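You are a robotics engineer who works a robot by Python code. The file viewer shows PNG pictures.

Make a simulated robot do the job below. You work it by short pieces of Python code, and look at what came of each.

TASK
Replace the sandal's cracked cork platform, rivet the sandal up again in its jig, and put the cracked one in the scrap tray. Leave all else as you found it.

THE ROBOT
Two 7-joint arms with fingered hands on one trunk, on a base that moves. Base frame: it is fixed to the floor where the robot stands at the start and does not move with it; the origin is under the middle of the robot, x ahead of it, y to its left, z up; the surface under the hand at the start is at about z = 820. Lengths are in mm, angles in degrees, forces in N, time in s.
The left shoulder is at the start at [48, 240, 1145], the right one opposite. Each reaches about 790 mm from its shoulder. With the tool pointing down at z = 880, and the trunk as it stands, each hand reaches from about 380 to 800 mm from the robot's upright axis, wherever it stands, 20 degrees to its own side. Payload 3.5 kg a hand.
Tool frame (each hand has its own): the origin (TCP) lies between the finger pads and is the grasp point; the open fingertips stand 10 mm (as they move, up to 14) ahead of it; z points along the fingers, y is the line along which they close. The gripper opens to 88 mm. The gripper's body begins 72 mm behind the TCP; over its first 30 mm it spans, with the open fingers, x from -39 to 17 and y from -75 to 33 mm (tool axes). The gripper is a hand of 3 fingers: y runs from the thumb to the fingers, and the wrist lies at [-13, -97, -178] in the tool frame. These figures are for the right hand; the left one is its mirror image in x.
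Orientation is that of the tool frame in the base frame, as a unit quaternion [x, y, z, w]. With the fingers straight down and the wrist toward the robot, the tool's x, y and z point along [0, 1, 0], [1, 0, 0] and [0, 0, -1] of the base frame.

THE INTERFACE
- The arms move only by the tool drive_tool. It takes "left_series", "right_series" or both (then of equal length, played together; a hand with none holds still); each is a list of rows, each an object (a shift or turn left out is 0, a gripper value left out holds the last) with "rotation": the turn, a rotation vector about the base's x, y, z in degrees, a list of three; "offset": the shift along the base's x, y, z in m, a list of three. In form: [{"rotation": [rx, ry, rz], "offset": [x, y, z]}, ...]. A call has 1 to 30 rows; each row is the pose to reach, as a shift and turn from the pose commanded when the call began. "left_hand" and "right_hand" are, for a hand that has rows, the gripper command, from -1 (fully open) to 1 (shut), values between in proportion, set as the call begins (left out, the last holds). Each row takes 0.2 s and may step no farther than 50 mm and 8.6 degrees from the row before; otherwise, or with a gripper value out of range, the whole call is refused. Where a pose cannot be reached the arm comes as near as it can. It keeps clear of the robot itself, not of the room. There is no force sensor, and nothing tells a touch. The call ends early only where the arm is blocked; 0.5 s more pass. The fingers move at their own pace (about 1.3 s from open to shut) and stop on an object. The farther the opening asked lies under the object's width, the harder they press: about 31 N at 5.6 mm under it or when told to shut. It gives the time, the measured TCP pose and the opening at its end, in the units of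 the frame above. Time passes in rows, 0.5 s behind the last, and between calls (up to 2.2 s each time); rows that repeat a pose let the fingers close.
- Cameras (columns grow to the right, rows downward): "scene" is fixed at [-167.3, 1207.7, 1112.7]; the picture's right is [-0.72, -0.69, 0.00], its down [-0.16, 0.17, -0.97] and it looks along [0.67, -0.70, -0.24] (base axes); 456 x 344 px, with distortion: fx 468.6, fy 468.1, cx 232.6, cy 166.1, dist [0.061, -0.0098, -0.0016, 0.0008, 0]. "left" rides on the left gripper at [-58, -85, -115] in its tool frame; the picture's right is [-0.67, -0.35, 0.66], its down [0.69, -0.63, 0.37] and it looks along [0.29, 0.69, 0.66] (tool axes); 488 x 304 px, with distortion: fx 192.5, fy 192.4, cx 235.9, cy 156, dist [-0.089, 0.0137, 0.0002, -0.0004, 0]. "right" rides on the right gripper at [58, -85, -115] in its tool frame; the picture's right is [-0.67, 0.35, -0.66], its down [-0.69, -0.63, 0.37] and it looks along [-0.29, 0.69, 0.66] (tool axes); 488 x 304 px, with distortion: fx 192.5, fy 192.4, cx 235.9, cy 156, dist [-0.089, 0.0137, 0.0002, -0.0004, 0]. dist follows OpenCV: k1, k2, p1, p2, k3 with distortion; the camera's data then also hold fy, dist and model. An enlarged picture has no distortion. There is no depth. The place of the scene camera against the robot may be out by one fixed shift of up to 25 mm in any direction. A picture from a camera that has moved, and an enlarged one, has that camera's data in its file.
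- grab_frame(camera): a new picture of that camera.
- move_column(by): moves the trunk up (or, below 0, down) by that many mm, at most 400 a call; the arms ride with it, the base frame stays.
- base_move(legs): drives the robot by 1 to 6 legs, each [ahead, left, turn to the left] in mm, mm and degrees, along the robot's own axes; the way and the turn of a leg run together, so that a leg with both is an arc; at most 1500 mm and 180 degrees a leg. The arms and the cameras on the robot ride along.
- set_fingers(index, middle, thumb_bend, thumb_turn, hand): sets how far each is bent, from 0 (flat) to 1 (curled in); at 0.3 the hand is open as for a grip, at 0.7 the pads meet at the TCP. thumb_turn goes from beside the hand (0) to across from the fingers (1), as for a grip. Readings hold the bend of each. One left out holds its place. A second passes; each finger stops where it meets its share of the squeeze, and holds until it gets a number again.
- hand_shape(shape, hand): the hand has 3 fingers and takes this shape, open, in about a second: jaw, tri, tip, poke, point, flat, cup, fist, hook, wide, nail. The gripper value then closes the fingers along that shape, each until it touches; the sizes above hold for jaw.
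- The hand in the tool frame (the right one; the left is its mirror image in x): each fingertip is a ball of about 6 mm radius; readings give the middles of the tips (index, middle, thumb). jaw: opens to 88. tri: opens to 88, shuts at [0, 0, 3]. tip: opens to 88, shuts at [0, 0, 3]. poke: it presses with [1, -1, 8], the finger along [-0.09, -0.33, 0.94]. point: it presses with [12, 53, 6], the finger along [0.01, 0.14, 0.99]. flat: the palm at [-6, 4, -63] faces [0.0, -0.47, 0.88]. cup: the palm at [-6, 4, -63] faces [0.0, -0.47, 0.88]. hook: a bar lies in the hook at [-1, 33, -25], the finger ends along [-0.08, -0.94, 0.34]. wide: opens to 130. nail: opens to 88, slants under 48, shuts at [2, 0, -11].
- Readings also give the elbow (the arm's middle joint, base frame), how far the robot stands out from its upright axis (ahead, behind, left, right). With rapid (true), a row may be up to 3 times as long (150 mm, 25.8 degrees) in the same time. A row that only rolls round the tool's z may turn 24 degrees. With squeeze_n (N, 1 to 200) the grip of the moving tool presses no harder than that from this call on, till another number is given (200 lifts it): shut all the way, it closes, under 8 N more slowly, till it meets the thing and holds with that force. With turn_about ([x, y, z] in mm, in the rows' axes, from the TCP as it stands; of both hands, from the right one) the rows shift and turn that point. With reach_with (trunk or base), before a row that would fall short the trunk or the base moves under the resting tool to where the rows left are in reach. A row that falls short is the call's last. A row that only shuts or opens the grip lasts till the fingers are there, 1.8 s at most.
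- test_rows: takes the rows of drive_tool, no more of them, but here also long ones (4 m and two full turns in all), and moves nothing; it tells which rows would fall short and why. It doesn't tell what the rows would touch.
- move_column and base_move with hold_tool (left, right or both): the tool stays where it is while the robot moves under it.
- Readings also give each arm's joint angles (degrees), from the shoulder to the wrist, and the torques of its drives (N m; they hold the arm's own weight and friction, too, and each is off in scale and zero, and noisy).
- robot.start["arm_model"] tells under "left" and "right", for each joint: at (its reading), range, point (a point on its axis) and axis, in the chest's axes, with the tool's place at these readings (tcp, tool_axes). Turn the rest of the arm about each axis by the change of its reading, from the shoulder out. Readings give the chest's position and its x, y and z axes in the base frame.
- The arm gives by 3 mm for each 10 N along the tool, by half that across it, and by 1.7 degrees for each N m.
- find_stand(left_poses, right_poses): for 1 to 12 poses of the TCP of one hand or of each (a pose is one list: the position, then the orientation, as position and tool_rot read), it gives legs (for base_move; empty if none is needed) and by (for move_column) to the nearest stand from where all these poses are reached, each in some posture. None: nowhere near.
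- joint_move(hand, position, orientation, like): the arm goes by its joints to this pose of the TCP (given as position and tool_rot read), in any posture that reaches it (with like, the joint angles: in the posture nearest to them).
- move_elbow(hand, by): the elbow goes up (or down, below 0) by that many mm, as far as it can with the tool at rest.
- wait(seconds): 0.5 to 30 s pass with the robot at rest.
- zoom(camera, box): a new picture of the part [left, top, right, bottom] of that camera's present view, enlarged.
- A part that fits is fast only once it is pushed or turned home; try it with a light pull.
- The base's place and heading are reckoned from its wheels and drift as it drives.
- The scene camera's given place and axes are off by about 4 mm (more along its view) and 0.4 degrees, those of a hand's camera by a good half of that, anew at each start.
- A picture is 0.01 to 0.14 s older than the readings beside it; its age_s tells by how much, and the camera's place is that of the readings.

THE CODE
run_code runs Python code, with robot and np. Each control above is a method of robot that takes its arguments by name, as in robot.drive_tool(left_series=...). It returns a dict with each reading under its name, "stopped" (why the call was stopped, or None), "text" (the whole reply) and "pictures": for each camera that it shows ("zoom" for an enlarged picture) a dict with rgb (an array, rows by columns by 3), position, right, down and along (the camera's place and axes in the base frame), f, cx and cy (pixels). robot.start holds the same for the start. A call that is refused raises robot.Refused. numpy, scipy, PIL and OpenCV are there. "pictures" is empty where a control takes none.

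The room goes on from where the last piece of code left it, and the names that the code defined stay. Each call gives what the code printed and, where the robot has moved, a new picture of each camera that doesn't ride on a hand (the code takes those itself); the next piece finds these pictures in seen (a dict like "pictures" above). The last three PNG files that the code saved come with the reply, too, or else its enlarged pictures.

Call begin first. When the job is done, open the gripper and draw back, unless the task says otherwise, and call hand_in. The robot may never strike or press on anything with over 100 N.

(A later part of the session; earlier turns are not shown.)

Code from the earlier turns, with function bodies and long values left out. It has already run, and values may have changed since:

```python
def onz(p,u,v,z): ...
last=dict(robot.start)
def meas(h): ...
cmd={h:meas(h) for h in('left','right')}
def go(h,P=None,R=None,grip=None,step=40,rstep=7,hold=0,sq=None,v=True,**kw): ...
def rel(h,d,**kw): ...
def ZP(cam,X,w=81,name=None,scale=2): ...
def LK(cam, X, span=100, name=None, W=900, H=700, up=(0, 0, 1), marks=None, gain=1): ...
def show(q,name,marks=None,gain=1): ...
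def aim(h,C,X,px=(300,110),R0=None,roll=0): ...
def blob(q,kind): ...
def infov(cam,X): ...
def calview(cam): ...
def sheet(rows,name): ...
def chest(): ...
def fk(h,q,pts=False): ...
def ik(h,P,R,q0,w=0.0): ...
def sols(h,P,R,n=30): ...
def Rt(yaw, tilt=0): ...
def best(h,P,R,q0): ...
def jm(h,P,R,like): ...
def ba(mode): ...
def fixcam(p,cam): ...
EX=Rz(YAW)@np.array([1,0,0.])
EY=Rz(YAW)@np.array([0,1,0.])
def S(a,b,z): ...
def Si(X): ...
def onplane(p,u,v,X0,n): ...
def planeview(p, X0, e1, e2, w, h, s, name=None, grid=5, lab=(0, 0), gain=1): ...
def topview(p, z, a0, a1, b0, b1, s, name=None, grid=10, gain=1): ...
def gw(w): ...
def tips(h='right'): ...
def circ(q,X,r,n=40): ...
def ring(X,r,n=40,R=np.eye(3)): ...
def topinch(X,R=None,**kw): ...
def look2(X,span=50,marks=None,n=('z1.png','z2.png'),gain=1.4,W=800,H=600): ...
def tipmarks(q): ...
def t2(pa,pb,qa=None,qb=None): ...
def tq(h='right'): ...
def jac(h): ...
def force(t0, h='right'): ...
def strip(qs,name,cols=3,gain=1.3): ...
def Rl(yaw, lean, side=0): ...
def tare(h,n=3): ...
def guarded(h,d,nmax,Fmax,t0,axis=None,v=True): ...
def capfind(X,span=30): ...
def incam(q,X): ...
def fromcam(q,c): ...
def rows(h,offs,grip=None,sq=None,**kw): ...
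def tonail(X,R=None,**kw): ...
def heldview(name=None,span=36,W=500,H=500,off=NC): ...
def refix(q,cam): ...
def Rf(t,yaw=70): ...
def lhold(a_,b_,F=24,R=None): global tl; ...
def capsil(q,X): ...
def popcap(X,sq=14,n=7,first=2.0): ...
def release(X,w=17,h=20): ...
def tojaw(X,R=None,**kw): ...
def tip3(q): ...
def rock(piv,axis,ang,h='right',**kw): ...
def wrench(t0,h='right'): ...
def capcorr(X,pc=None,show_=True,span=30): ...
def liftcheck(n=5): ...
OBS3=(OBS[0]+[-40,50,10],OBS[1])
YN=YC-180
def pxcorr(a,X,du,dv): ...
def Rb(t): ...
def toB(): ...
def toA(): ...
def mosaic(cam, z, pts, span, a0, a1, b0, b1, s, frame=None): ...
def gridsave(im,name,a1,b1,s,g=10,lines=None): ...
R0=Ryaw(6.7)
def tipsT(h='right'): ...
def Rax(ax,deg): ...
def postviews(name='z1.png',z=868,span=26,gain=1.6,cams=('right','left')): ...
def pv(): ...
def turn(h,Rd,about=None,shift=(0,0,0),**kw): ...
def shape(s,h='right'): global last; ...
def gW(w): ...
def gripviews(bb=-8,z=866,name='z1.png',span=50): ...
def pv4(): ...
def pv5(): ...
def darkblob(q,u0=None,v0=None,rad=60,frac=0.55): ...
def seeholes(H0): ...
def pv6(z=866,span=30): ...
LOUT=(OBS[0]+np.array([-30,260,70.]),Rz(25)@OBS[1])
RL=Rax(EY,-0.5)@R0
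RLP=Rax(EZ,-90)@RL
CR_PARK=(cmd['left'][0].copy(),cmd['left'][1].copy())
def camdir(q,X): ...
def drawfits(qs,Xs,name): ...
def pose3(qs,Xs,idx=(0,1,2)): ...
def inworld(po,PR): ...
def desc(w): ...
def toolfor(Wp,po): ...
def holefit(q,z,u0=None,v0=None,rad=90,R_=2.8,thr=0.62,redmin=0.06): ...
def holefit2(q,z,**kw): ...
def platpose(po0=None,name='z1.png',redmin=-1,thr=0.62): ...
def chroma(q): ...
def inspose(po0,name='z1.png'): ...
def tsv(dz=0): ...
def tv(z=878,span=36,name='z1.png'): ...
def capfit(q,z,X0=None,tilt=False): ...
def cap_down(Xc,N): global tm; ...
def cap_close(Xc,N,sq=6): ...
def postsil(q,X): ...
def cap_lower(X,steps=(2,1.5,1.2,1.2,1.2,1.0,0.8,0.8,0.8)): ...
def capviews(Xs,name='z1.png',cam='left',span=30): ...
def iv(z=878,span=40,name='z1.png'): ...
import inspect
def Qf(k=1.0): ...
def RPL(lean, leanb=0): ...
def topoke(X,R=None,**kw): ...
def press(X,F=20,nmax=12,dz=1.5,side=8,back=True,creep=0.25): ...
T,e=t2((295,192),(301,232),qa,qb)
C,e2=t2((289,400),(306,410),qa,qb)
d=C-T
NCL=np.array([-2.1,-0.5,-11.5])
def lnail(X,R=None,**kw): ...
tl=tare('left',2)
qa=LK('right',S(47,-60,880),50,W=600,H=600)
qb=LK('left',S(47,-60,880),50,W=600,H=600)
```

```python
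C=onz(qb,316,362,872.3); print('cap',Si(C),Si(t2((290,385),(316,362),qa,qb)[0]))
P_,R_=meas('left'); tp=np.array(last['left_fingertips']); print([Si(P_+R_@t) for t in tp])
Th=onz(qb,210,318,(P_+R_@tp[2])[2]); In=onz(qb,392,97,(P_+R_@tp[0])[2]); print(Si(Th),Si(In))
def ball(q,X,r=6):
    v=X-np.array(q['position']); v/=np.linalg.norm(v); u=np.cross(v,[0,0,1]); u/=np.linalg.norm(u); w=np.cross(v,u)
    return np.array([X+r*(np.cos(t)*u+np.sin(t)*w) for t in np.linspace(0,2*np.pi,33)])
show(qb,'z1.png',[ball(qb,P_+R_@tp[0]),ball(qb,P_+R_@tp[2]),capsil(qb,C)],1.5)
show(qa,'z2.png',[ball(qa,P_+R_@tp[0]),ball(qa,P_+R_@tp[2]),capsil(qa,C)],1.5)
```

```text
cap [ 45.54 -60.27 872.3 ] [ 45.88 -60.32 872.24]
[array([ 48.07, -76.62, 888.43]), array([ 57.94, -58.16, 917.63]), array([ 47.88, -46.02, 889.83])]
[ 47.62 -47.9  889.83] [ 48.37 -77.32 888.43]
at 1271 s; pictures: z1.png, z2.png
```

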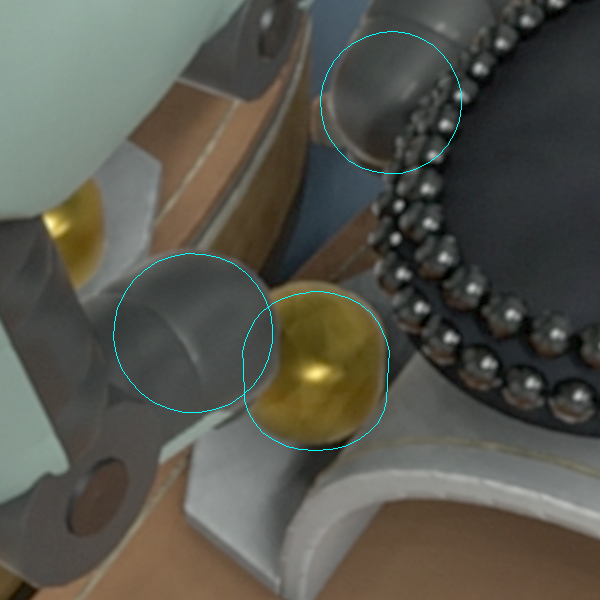

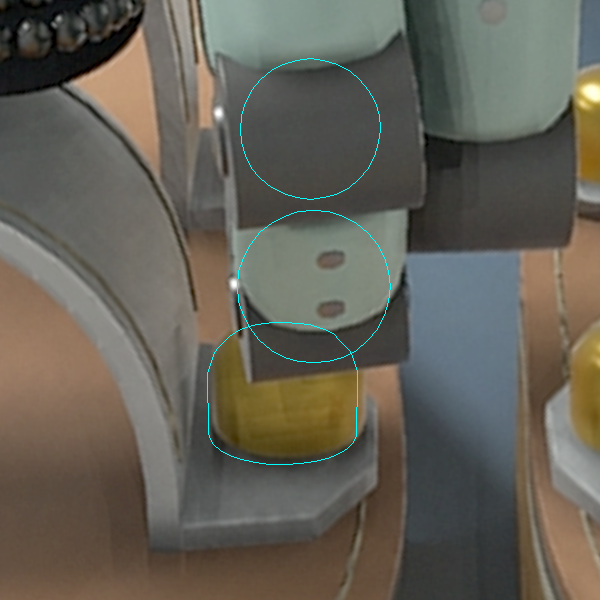

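```python
lnail(S(43.3,-57.3,888),Rt(YN,-5),v=False); tl=tare('left',2)
for z in (884,880.5,878):
    lnail(S(43.3,-57.3,z),step=4,v=False); f=force(tl,'left'); print(z,f.round(1))
    if f[2]>3: break
P_,R_=meas('left'); tp=np.array(last['left_fingertips']); print([Si(P_+R_@t) for t in tp])
qa=LK('right',S(46,-60,876),44,W=600,H=600); qb=LK('left',S(46,-60,876),44,W=600,H=600)
strip([qa,qb],'z1.png',2,gain=1.5)
```

```text
884 [0.1 1.  1.4]
880.5 [0.4 0.3 0.8]
878 [-0.1  0.6  0.6]
[array([ 45.53, -74.55, 875.5 ]), array([ 56.39, -56.02, 904.3 ]), array([ 45.38, -43.95, 876.84])]
at 1274 s; pictures: scene, z1.png
```

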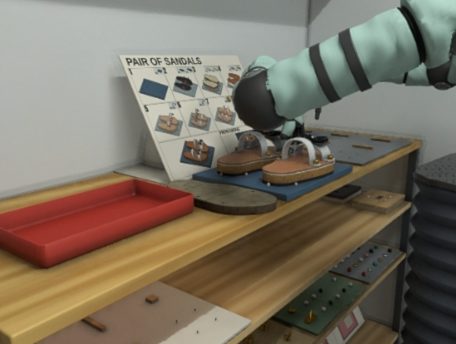

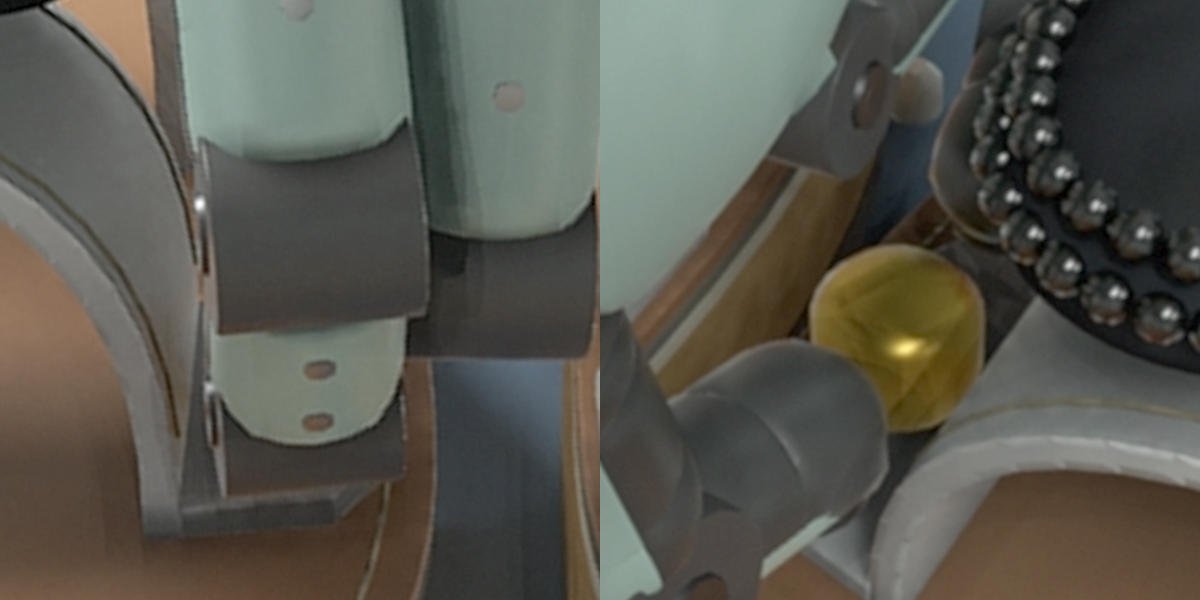

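```python
def pulltest(h,X,t0,sq=2,steps=(0.8,0.8,1.0,1.2,1.5),name='z1.png',w=18):
    o='right' if h=='left' else 'left'
    qs=[]
    def pp(): qs.append((LK(h,X,40,W=400,H=400),LK(o,X,40,W=400,H=400)))
    go(h,grip=1,sq=sq,hold=6,v=False); print('closed',last[h+'_fingertips'][::2],force(t0,h).round(1)); pp()
    for i,dz in enumerate(steps):
        rel(h,[0,0,dz],v=False); f=force(t0,h); print(dz,f.round(1),last[h+'_fingertips'][::2])
        if i==2: pp()
        if f[2]<-3.5: break
    pp()
    go(h,grip=gw(w),hold=3,v=False); rel(h,[0,0,12],step=6,v=False); pp()
    strip([q[0] for q in qs]+[q[1] for q in qs],name,len(qs),gain=1.5)
tl=tare('left',2)
pulltest('left',S(46,-60,876),tl)
```

```text
closed [[-2.2, 9.0, -10.4], [-1.7, -12.2, -11.8]] [ 0.5 -3.1  1.3]
0.8 [ 0.2 -4.1 -0.9] [[-1.7, 9.7, -10.8], [-1.7, -12.2, -11.8]]
0.8 [ 1.3 -5.  -1.7] [[-1.7, 9.7, -10.8], [-1.7, -12.2, -11.8]]
1.0 [ 0.8 -4.  -1.8] [[-1.7, 9.7, -10.8], [-1.7, -12.2, -11.8]]
1.2 [ 1.2 -5.3 -2.9] [[-2.4, 10.1, -9.1], [-1.7, -12.2, -11.8]]
1.5 [ 1.  -4.5 -2.1] [[-2.4, 10.1, -9.1], [-1.7, -12.2, -11.8]]
at 1283 s; pictures: scene, z1.png
```

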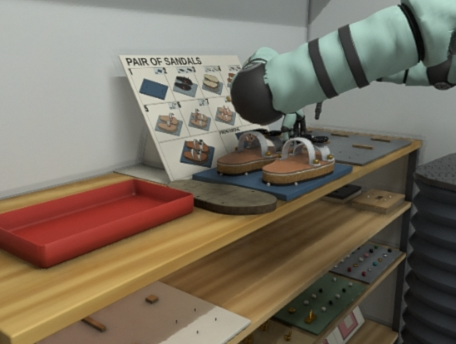

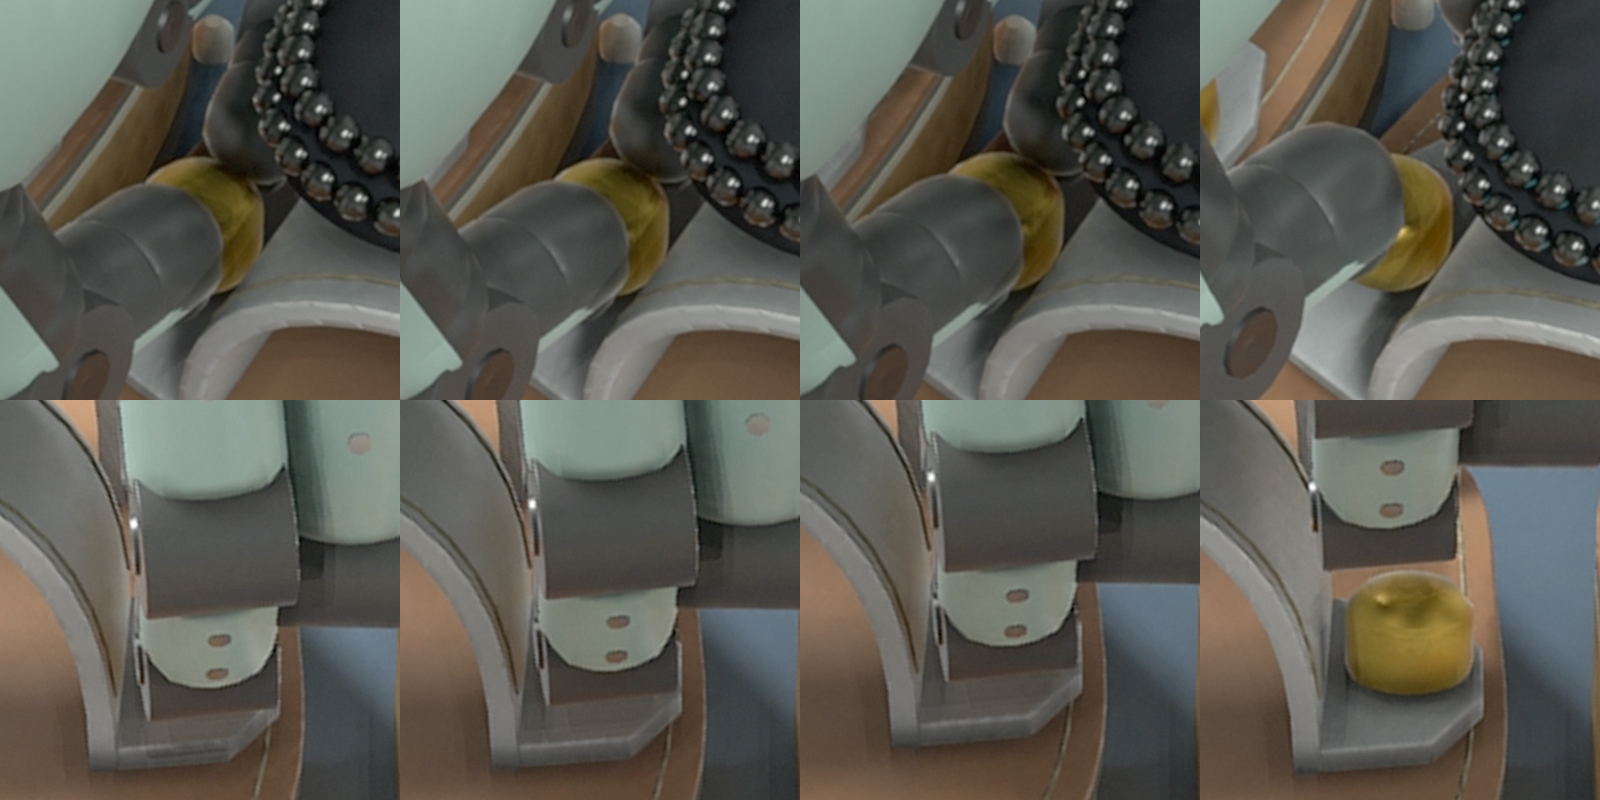

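```python
rel('left',3*EX+np.array([0,0,55]),step=15,v=False)
lnail(S(45,2,950),Rt(YN,-5),v=False); lnail(S(44,2,925),step=15,v=False); tl=tare('left',2)
for z in (912,900,888):
    lnail(S(42.8,2,z),step=8,v=False); f=force(tl,'left'); print(z,f.round(1))
    if f[2]>3: break
P_,R_=meas('left'); tp=np.array(last['left_fingertips']); print([Si(P_+R_@t) for t in tp])
qa=LK('right',S(45,0,876),44,W=600,H=600); qb=LK('left',S(45,0,876),44,W=600,H=600)
strip([qa,qb],'z1.png',2,gain=1.5)
```

```text
912 [ 1.1 -0.4  0.7]
900 [0.2 0.6 1.4]
888 [0.2 0.3 0.5]
[array([ 43.52, -13.71, 886.25]), array([ 54.82,   2.87, 914.66]), array([ 43.3 ,  16.69, 889.04])]
at 1288 s; pictures: scene, z1.png
```

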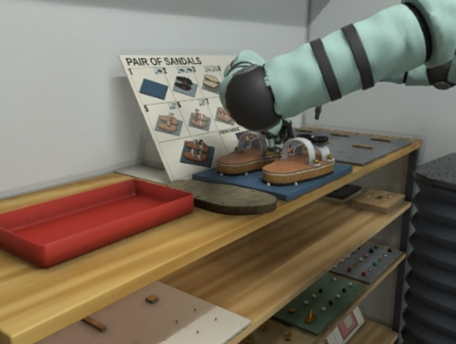

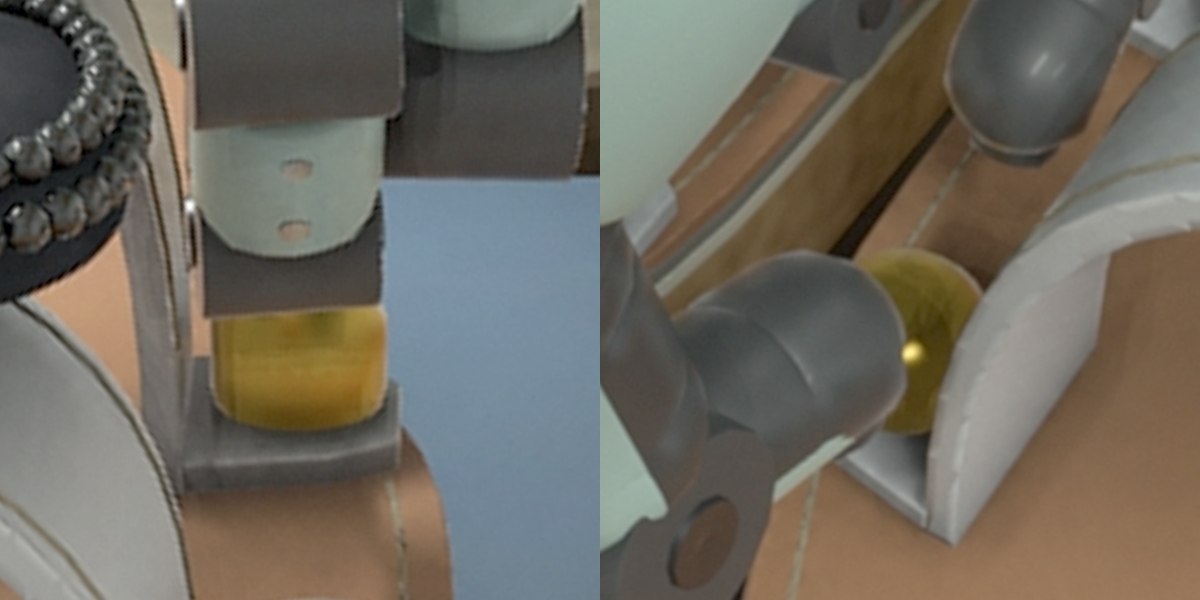

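```python
C=onz(qb,302,342,872.5); M=P_+R_@(tp[0]+tp[2])/2; print(Si(C),Si(M))
d=C-M; d[2]=0
rel('left',0.8*EX+((d@EY)-1.0)*EY,v=False); tl=tare('left',2)
for dz in (4,3.5,2.5):
    rel('left',[0,0,-dz],step=4,v=False); f=force(tl,'left'); print(f.round(1))
    if f[2]>3: break
tl=tare('left',2)
pulltest('left',S(45,0,876),tl,steps=(0.8,0.8,1.0,1.2,1.0))
```

```text
[ 44.29   0.93 872.5 ] [ 43.41   1.49 887.64]
[-0.2  0.2  0.1]
[-0.1  1.   1.4]
[-0.1  0.8  0.6]
closed [[-3.5, 8.7, -9.4], [-1.6, -12.8, -12.1]] [ 0.1 -1.5  1. ]
0.8 [ 0.1 -0.9  0.3] [[-3.5, 8.7, -9.4], [-1.6, -12.8, -12.1]]
0.8 [-0.7 -2.4 -1.3] [[-3.5, 8.7, -9.4], [-1.6, -12.8, -12.1]]
1.0 [ 0.  -0.7 -1.7] [[-3.5, 8.7, -9.4], [-1.6, -12.8, -12.1]]
1.2 [-0.  -0.4 -2.5] [[-3.5, 8.7, -9.4], [-1.6, -12.8, -12.1]]
1.0 [-0.7  0.6 -2. ] [[-3.5, 8.7, -9.4], [-1.6, -12.8, -12.1]]
at 1299 s; pictures: scene, z1.png
```

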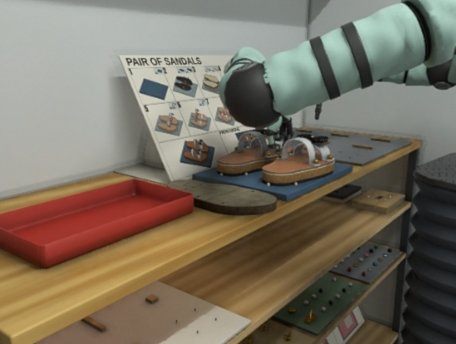

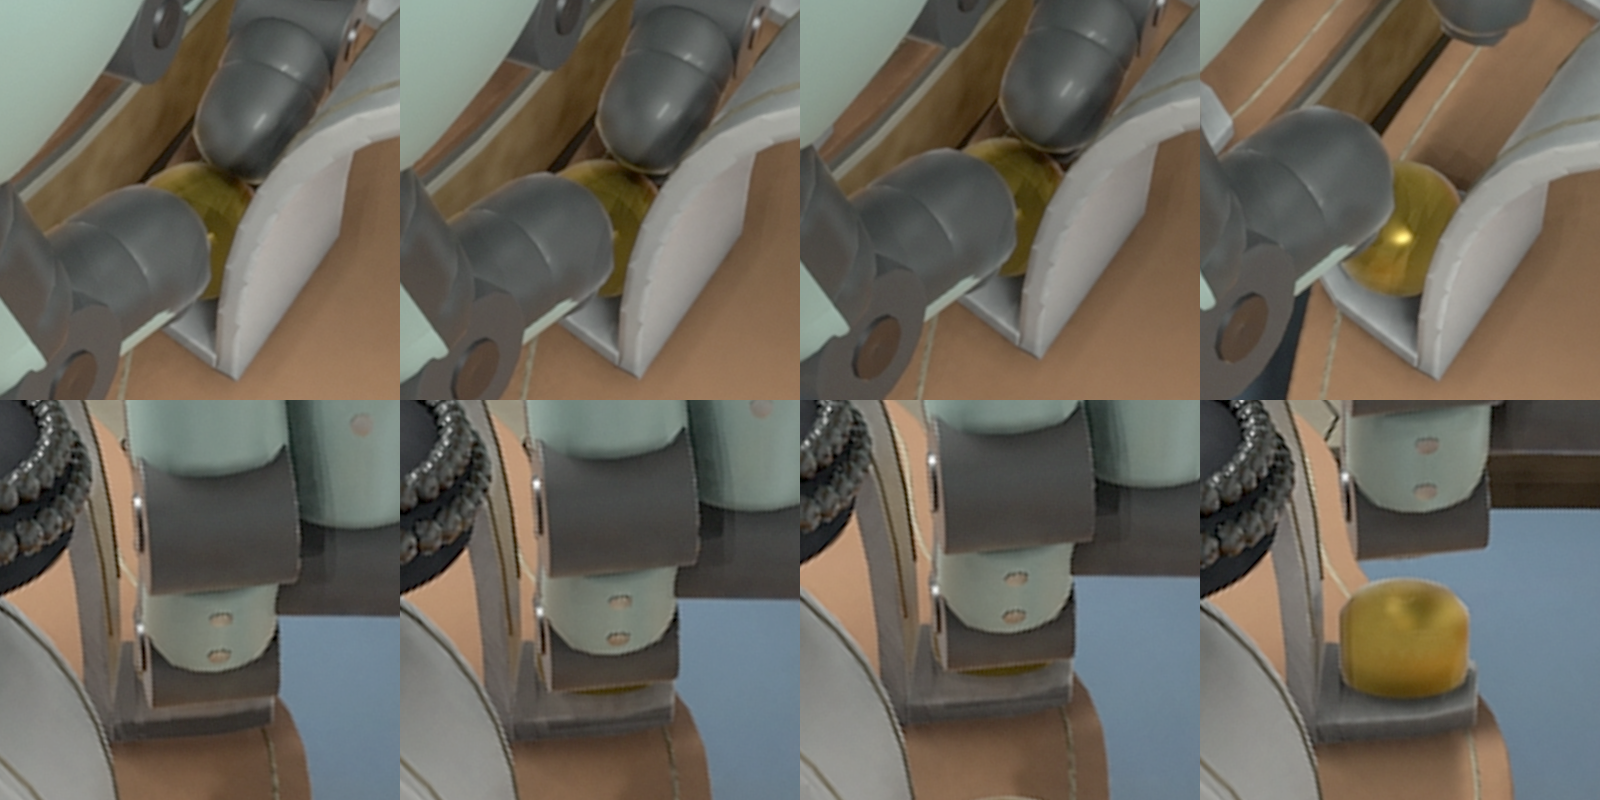

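```python
rel('left',3*EX+np.array([0,0,75]),step=18,v=False)
go('left',OBS3[0]+[0,0,50],OBS3[1],v=False); go('left',*OBS3)
go('right',(500,180,1050),v=False); toA()
shape('nail','right'); go('right',grip=gw(18),sq=3,hold=5,v=False); print(last['right_fingertips'])
tonail([400,340,1010],Rt(YN,2),v=False); tonail(S(-45,-1,965),v=False); tonail(S(-45,-1,930),step=18,v=False); tr=tare('right',2)
for z in (915,902,889):
    tonail(S(-43.5,-0.5,z),step=8,v=False); f=force(tr); print(z,f.round(1))
    if f[2]>3: break
P_,R_=meas('right'); tp=np.array(last['right_fingertips']); print([Si(P_+R_@t) for t in tp])
qa=LK('right',S(-43,-1,876),44,W=600,H=600); qb=LK('left',S(-43,-1,876),44,W=600,H=600)
strip([qa,qb],'z1.png',2,gain=1.5)
```

```text
left P=[463.7 586.9 946.6] dP=[2.93 0.53 1.31] dR=[-0.14  0.29  0.31] w=18.0
None right P=[ 430.2  279.9 1080.5] dP=[ 0.2 -0.1  0.5] dR=[ 0.    0.   -0.04] w=87.3 [135.8, 38.3, -100.3, 113.9, -119.0, 95.3, -88.1]
[[2.1, 15.8, -10.6], [-8.2, -3.3, -39.6], [2.3, -14.5, -12.0]]
915 [-0.3 -0.2  1.6]
902 [ 0.1 -0.8  2.1]
889 [ 0.4 -1.   0.5]
[array([-42.64, -17.49, 886.52]), array([-53.91,   1.69, 915.11]), array([-42.58,  12.82, 887.81])]
at 1324 s; pictures: scene, z1.png
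```

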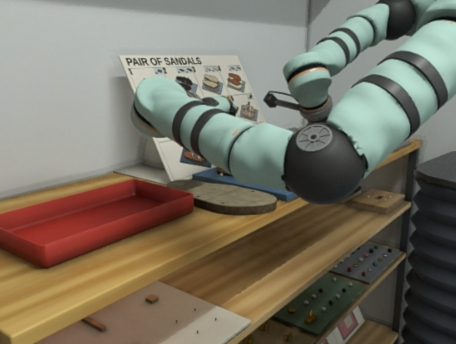

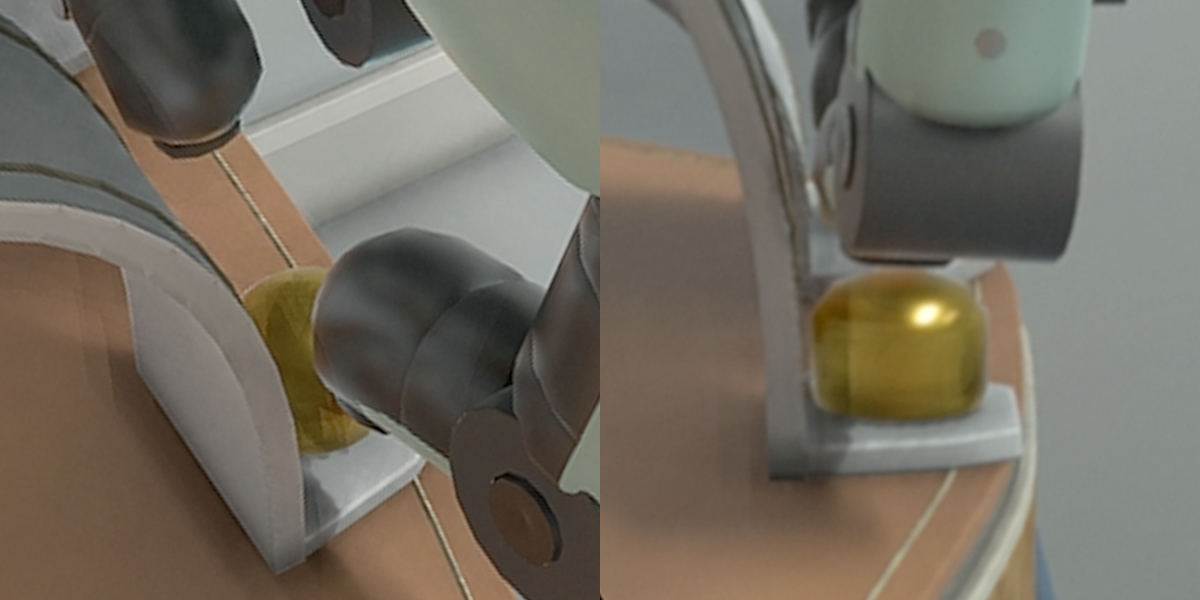

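```python
C=onz(qa,310,360,872.5); M=P_+R_@(tp[0]+tp[2])/2; print(Si(C),Si(M),Si(t2((310,360),(300,346),qa,qb)[0]))
d=C-M; d[2]=0
rel('right',-0.3*EX+((d@EY)-1.0)*EY,v=False); tr=tare('right',2)
for dz in (4,3.5,2.5):
    rel('right',[0,0,-dz],step=4,v=False); f=force(tr); print(f.round(1))
    if f[2]>3: break
tr=tare('right',2)
pulltest('right',S(-43,-1,876),tr,steps=(0.8,0.8,1.0,1.2,1.0))
```

```text
[-42.14   1.79 872.5 ] [-42.61  -2.33 887.17] [-42.41   2.02 873.08]
[ 0.2 -0.6  0.4]
[-0.1 -0.   0.8]
[ 0.  -0.4  1.5]
closed [[2.3, 11.4, -10.7], [1.7, -9.9, -11.4]] [-0.3 -0.6  0.8]
0.8 [ 0.9  0.7 -2.2] [[2.3, 11.4, -10.7], [1.7, -9.9, -11.4]]
0.8 [ 0.3  0.3 -1.5] [[2.3, 11.4, -10.7], [1.7, -9.9, -11.4]]
1.0 [ 0.1 -0.6 -0.2] [[2.3, 9.4, -10.8], [2.7, -8.3, -11.8]]
1.2 [ 0.1  0.1 -0.9] [[2.6, 9.6, -10.9], [2.7, -8.3, -11.8]]
1.0 [-0.5 -0.9  1.7] [[2.7, 8.6, -9.9], [1.9, -6.7, -11.2]]
at 1335 s; pictures: scene, z1.png
```

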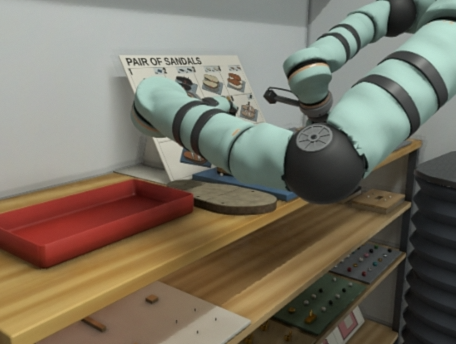

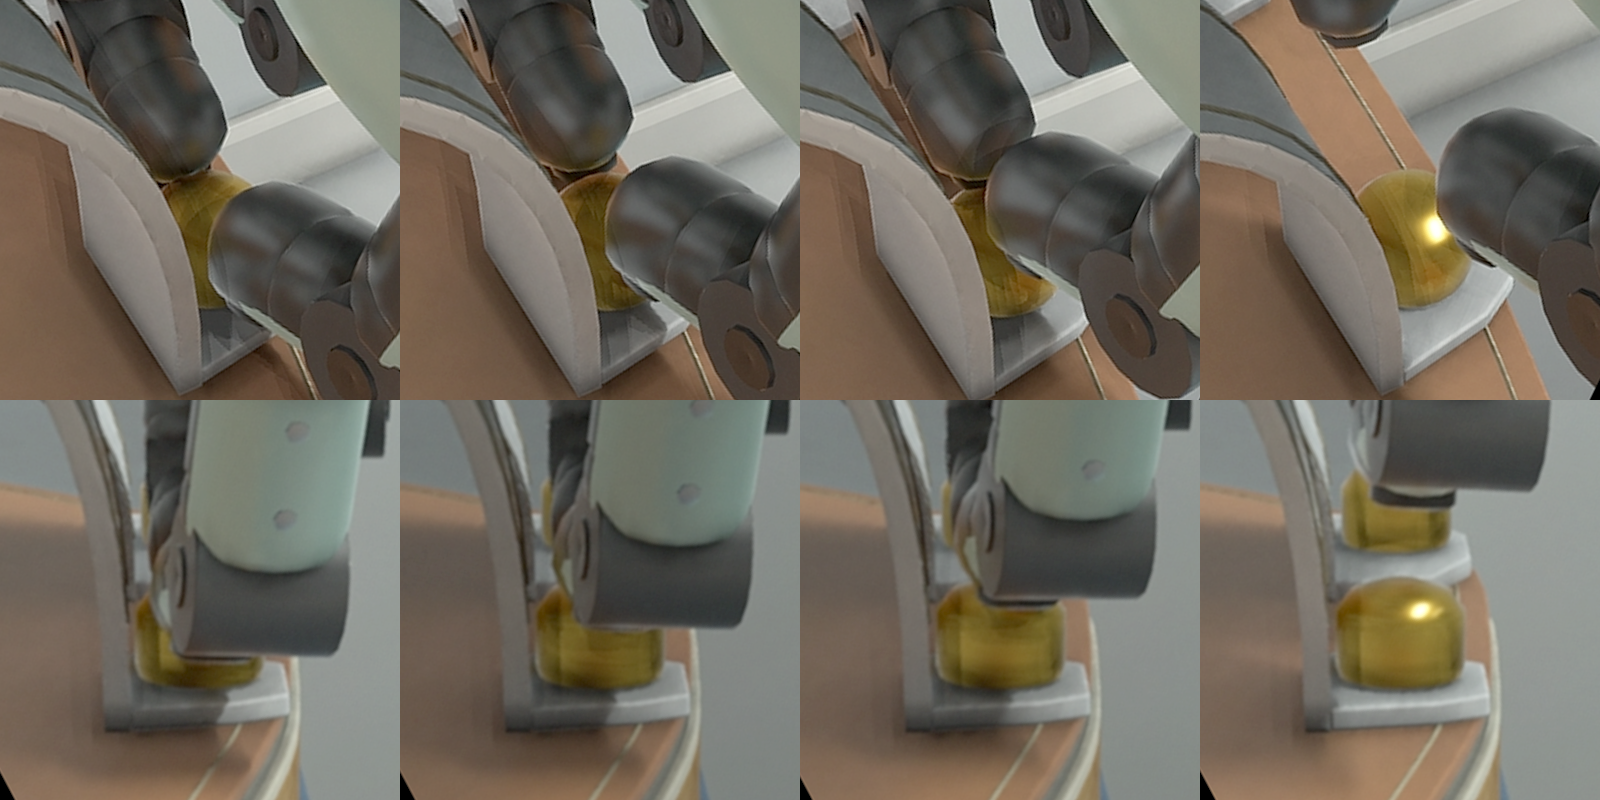

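```python
rel('right',[0,0,-12.8],step=5,v=False); tr=tare('right',2)
for dz in (4,1.2,1.1):
    rel('right',[0,0,-dz],step=4,v=False); f=force(tr); print(f.round(1))
    if f[2]>3: break
tr=tare('right',2)
pulltest('right',S(-43,-1,876),tr,steps=(0.8,0.8,1.0,1.2,1.0))
```

```text
[ 0.4 -0.6 -0.7]
[ 0.2 -0.2  0.9]
[-0.   0.3  0.6]
closed [[1.3, 9.1, -10.5], [2.5, -11.8, -12.3]] [-0.3 -2.8  1. ]
0.8 [-0.3 -2.7  1.1] [[1.3, 9.1, -10.5], [2.5, -11.8, -12.3]]
0.8 [-0.4 -2.4 -0.2] [[1.3, 9.1, -10.5], [2.5, -11.8, -12.3]]
1.0 [-0.4 -1.7  0.6] [[1.3, 9.1, -10.5], [2.5, -11.8, -12.3]]
1.2 [-1.1 -2.4  0.4] [[1.3, 9.1, -10.5], [2.5, -11.8, -12.3]]
1.0 [-0.1 -0.9 -0.8] [[1.3, 9.1, -10.5], [2.5, -11.8, -12.3]]
at 1349 s; pictures: scene, z1.png
```

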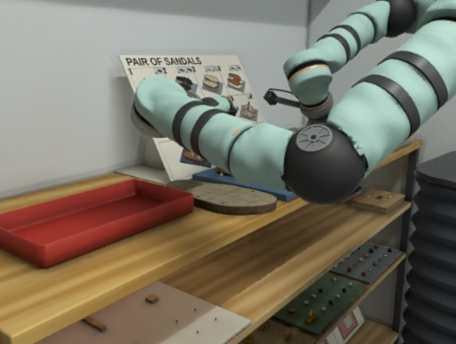

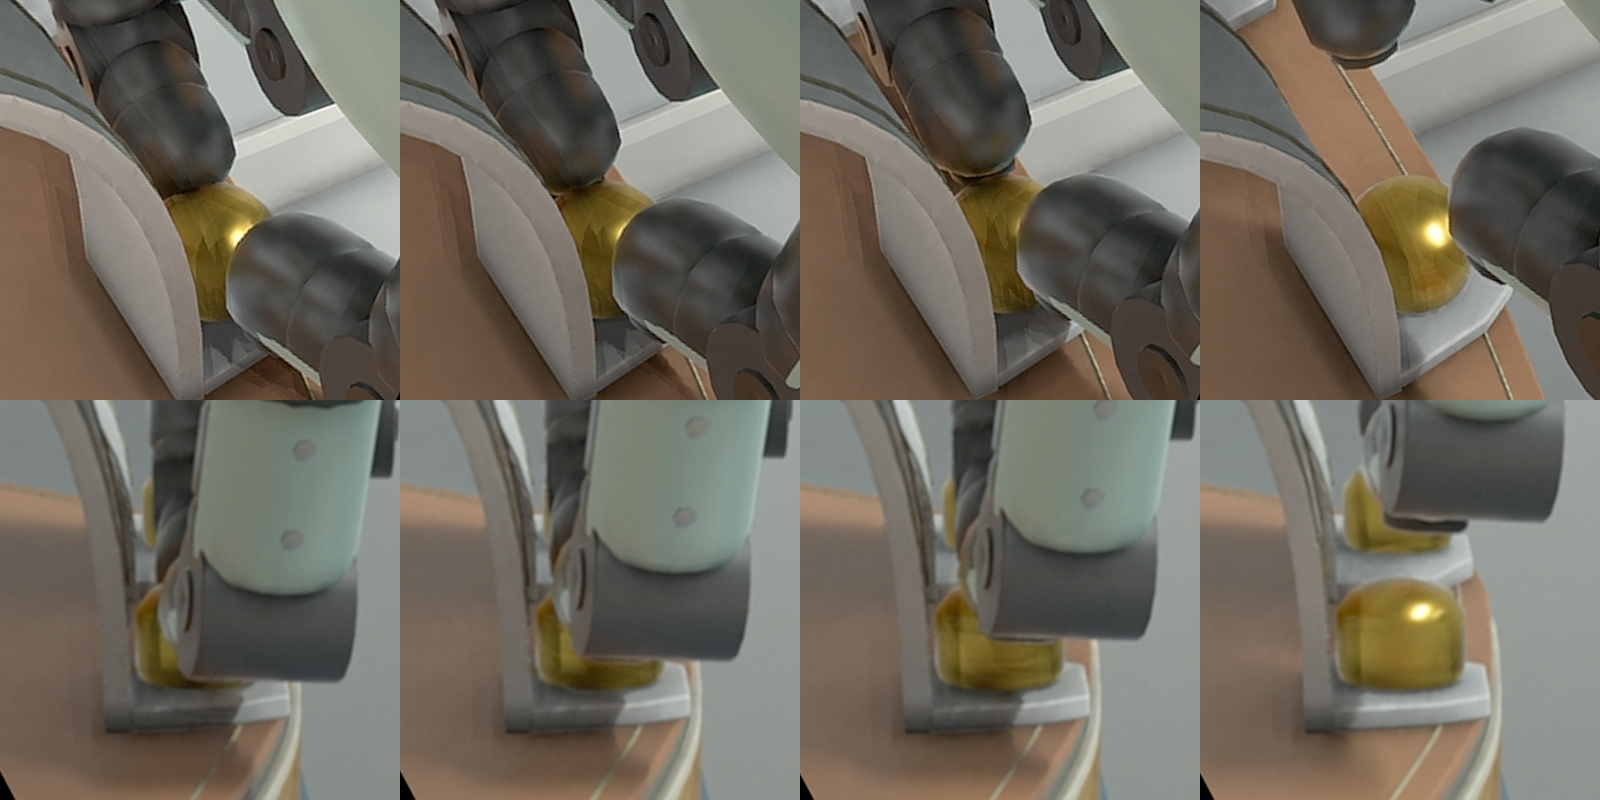

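```python
rel('right',-1.0*EY+0.5*EX+np.array([0,0,-12.8]),step=5,v=False); tr=tare('right',2)
for dz in (2.5,1.3):
    rel('right',[0,0,-dz],step=4,v=False); f=force(tr); print(f.round(1))
    if f[2]>3: break
tr=tare('right',3)
pulltest('right',S(-43,-1,876),tr,sq=5,steps=(0.8,0.8,0.8,0.8,0.8))
```

```text
[ 0.1 -0.4  0.4]
[ 0.1 -0.6  0.7]
closed [[3.2, 9.6, -11.2], [1.8, -12.5, -11.4]] [-0.8 -3.3  2.4]
0.8 [-1.3 -3.1 -0.3] [[3.2, 9.6, -11.2], [1.8, -12.5, -11.4]]
0.8 [-1.  -2.9 -0. ] [[3.2, 9.6, -11.2], [1.8, -12.5, -11.4]]
0.8 [-1.2 -2.8 -2.1] [[3.3, 8.9, -10.5], [1.6, -11.0, -11.3]]
0.8 [-1.5 -3.  -0.7] [[3.3, 8.9, -10.5], [1.7, -12.5, -12.4]]
0.8 [-1.  -2.7 -2.5] [[3.3, 8.9, -10.5], [1.7, -12.5, -12.4]]
at 1359 s; pictures: scene, z1.png
```

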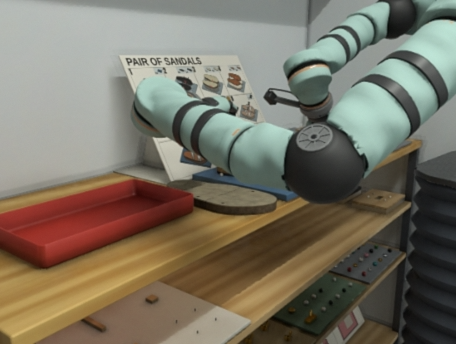

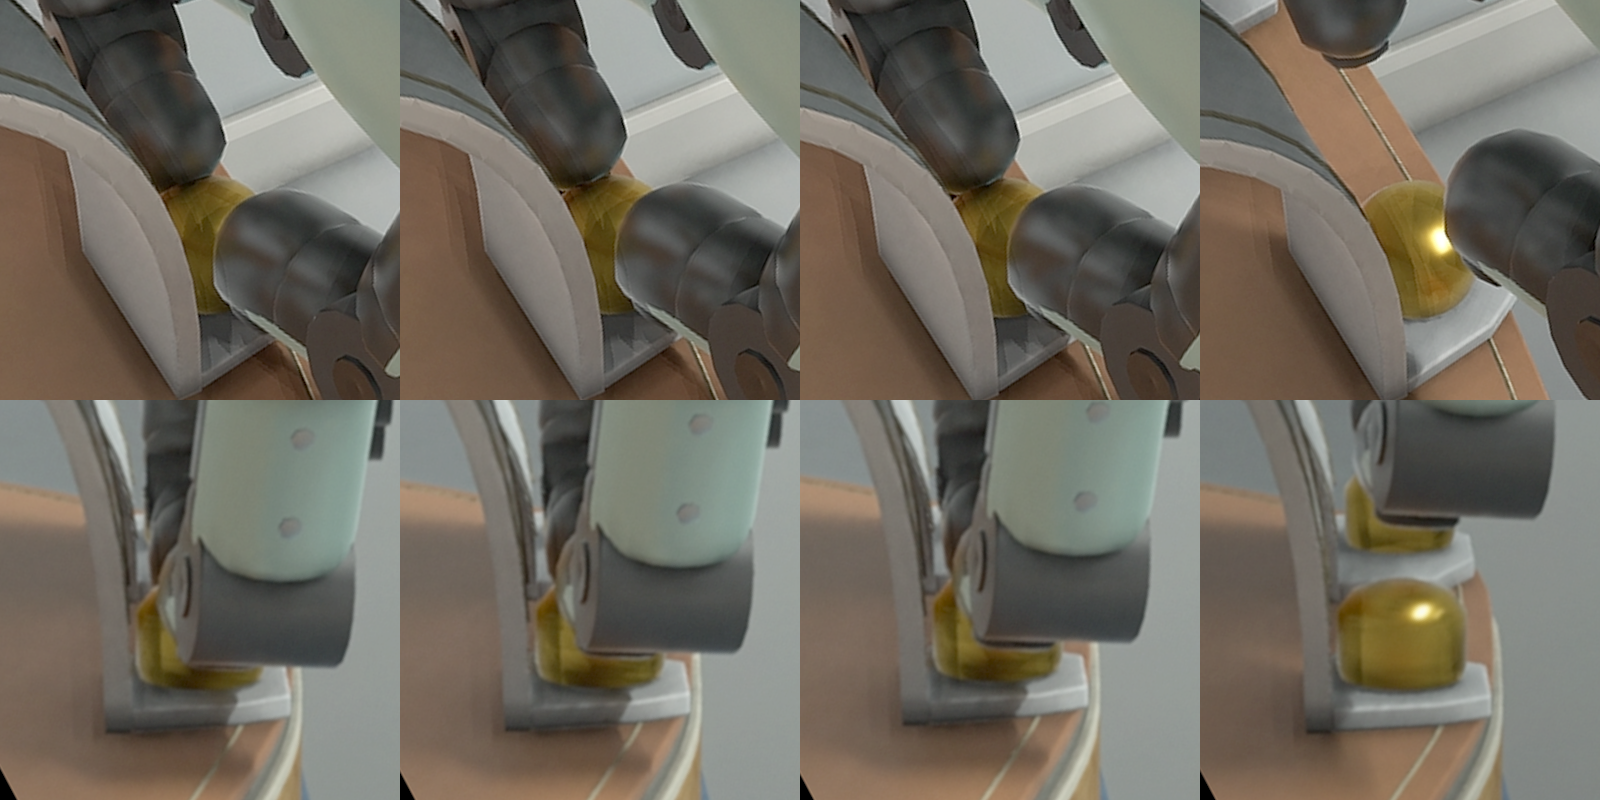

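```python
rel('right',-4*EX+np.array([0,0,50]),step=15,v=False)
tonail(S(-48,-58,945),Rt(YN,4),v=False); tonail(S(-47,-58,925),step=15,v=False); tr=tare('right',2)
for z in (912,900,889):
    tonail(S(-45,-58,z),step=8,v=False); f=force(tr); print(z,f.round(1))
    if f[2]>3.2: break
P_,R_=meas('right'); tp=np.array(last['right_fingertips']); print([Si(P_+R_@t) for t in tp])
qa=LK('right',S(-44,-59,876),44,W=600,H=600); qb=LK('left',S(-44,-59,876),44,W=600,H=600)
strip([qa,qb],'z1.png',2,gain=1.5)
```

```text
912 [ 0.  -0.2  1. ]
900 [ 0.  -0.5 -0.3]
889 [-0.  -0.2  2. ]
[array([-47.51, -75.33, 887.92]), array([-57.65, -55.98, 917.16]), array([-46.25, -42.83, 890.48])]
at 1365 s; pictures: scene, z1.png
```

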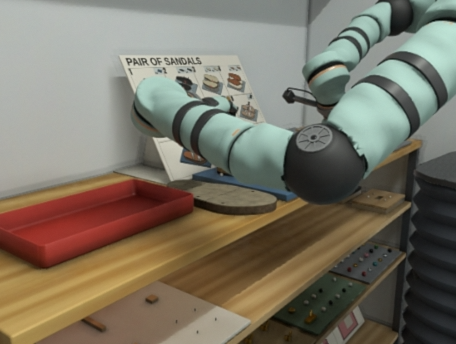

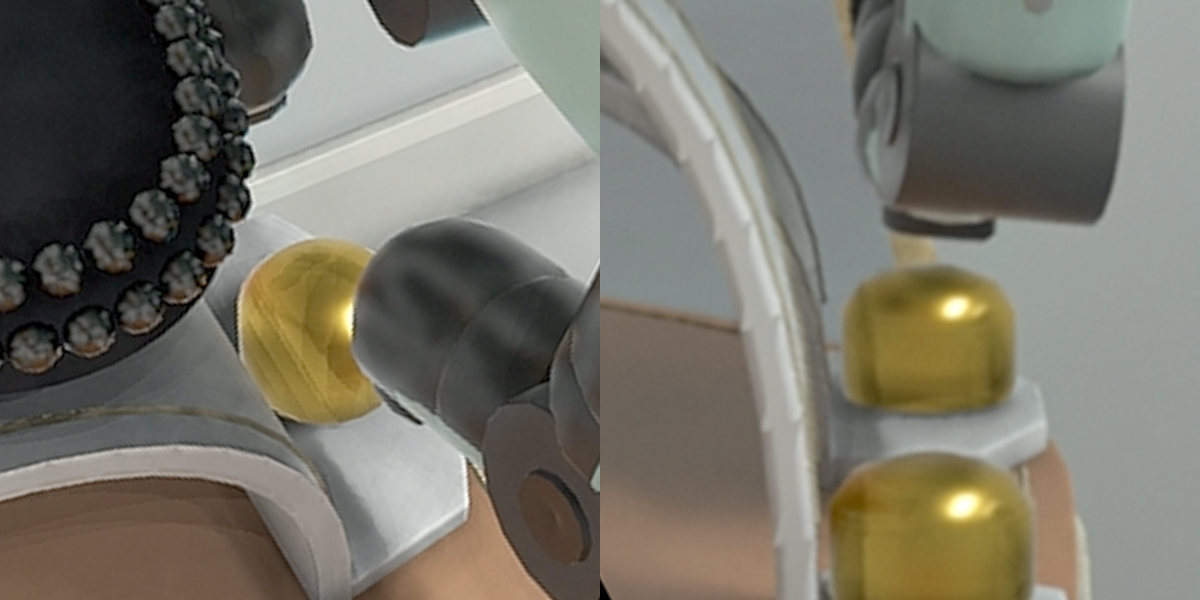

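```python
C=onz(qa,324,330,872.5); M=P_+R_@(tp[0]+tp[2])/2; print(Si(C),Si(M),Si(t2((324,330),(329,338),qa,qb)[0]))
d=C-M; d[2]=0
rel('right',1.0*EX+((d@EY)-2.0)*EY,v=False); tr=tare('right',2)
for dz in (4,3.5,2.5,1.8):
    rel('right',[0,0,-dz],step=4,v=False); f=force(tr); print(f.round(1))
    if f[2]>3: break
tr=tare('right',3)
pulltest('right',S(-45,-59,876),tr,sq=5,steps=(0.8,0.8,0.8,0.8,0.8))
```

```text
[-45.54 -58.09 872.5 ] [-46.88 -59.08 889.2 ] [-45.69 -57.69 873.25]
[-0.  -0.3  2. ]
[ 0.1 -0.6  0. ]
[ 0.  -0.3  0.4]
[ 0.2 -0.3  0.9]
closed [[2.7, 9.1, -10.4], [2.0, -12.0, -12.6]] [-1.  -1.4  0.7]
0.8 [-0.8 -1.4 -0.9] [[2.7, 9.1, -10.4], [2.0, -12.0, -12.6]]
0.8 [ 0.8 -0.  -1.6] [[2.7, 9.1, -10.4], [2.0, -12.0, -12.6]]
0.8 [ 0.1 -1.3 -1.7] [[3.2, 7.5, -10.1], [2.0, -12.0, -12.6]]
0.8 [-0.  -1.6 -1.6] [[3.2, 7.5, -10.1], [2.0, -11.9, -10.9]]
0.8 [-0.3 -1.2 -2.1] [[3.2, 7.5, -10.1], [2.0, -11.9, -10.9]]
at 1376 s; pictures: scene, z1.png
```

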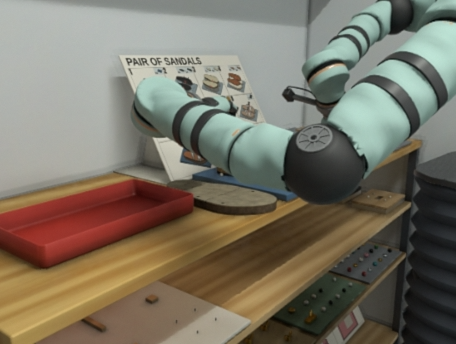

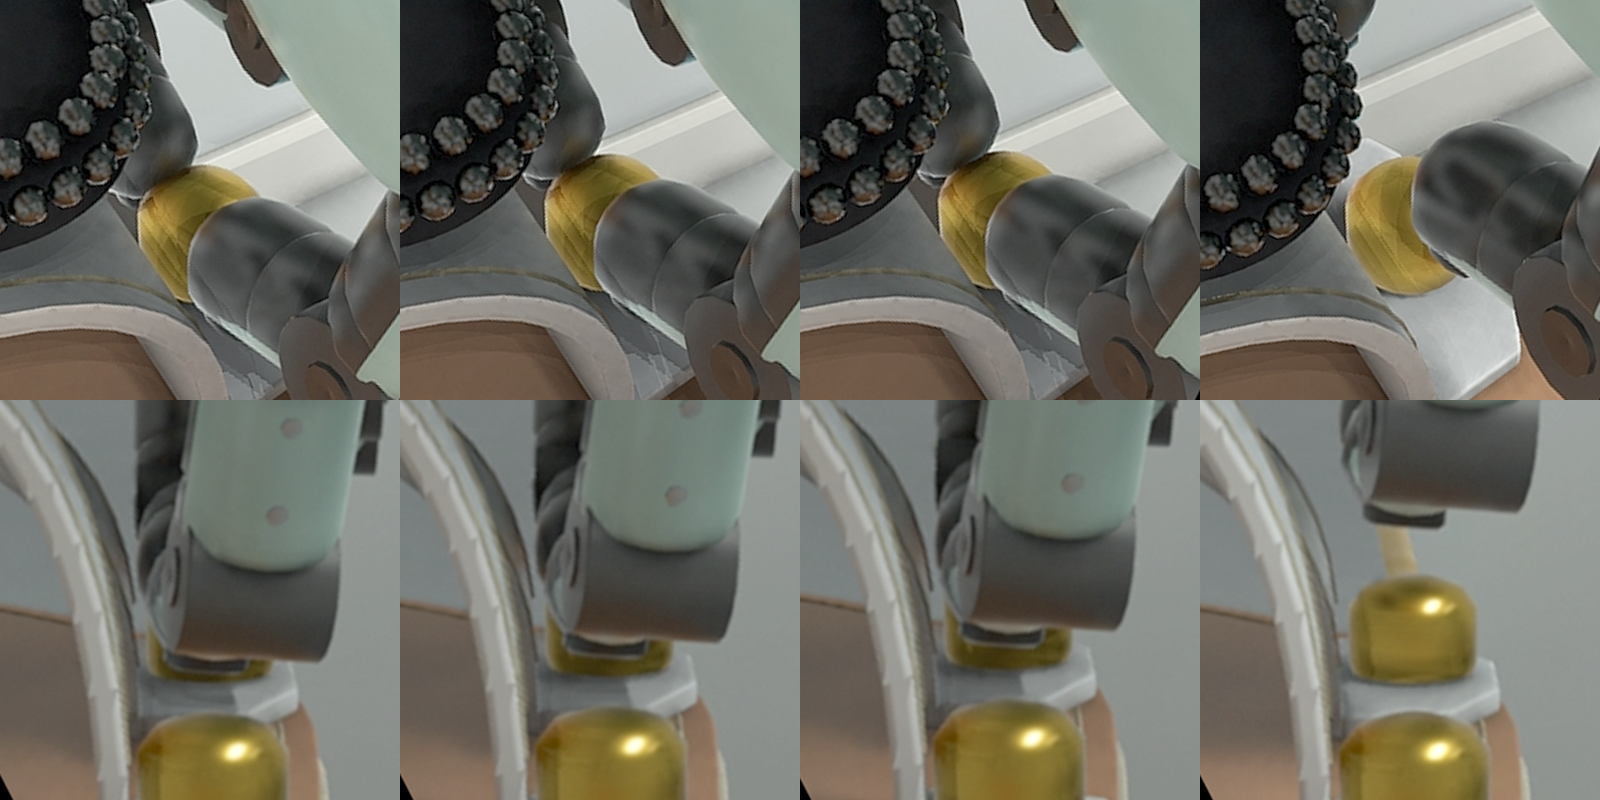

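```python
rel('right',-5*EX+np.array([0,0,110]),step=18,v=False)
go('right',(400,330,1060),v=False)
show(LK('right',S(30,20,860),330,W=900,H=800),'z1.png',None,1.3)
show(LK('left',S(0,40,850),260,W=900,H=700),'z2.png',None,1.3)
print(CR_PARK, Si(CR_PARK[0]) if isinstance(CR_PARK,tuple) else Si(CR_PARK), RLP, RL, R0, LOUT)
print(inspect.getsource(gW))
import linecache
ks=sorted([k for k in linecache.cache if k.startswith('code') or 'code' in k[:6]],key=lambda s:(len(s),s))
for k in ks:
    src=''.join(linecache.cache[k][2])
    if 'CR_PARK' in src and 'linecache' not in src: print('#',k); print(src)
```

```text
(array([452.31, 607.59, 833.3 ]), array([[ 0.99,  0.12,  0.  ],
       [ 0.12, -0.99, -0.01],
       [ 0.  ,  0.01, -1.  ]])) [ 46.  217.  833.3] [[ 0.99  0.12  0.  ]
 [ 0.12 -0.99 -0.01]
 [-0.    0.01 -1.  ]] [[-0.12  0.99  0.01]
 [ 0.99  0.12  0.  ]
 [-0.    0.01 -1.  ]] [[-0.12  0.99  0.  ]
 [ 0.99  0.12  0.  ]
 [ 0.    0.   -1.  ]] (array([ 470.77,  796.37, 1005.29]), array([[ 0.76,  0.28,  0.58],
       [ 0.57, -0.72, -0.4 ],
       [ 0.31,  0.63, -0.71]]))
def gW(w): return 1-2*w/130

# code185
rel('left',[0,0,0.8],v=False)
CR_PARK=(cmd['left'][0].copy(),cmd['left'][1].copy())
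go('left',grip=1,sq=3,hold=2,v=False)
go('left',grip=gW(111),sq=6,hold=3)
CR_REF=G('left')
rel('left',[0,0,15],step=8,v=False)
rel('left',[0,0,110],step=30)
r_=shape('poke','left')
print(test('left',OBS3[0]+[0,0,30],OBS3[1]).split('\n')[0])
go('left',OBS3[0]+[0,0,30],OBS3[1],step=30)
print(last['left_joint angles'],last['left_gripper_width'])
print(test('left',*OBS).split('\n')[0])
at 1379 s; pictures: scene, z1.png, z2.png
```

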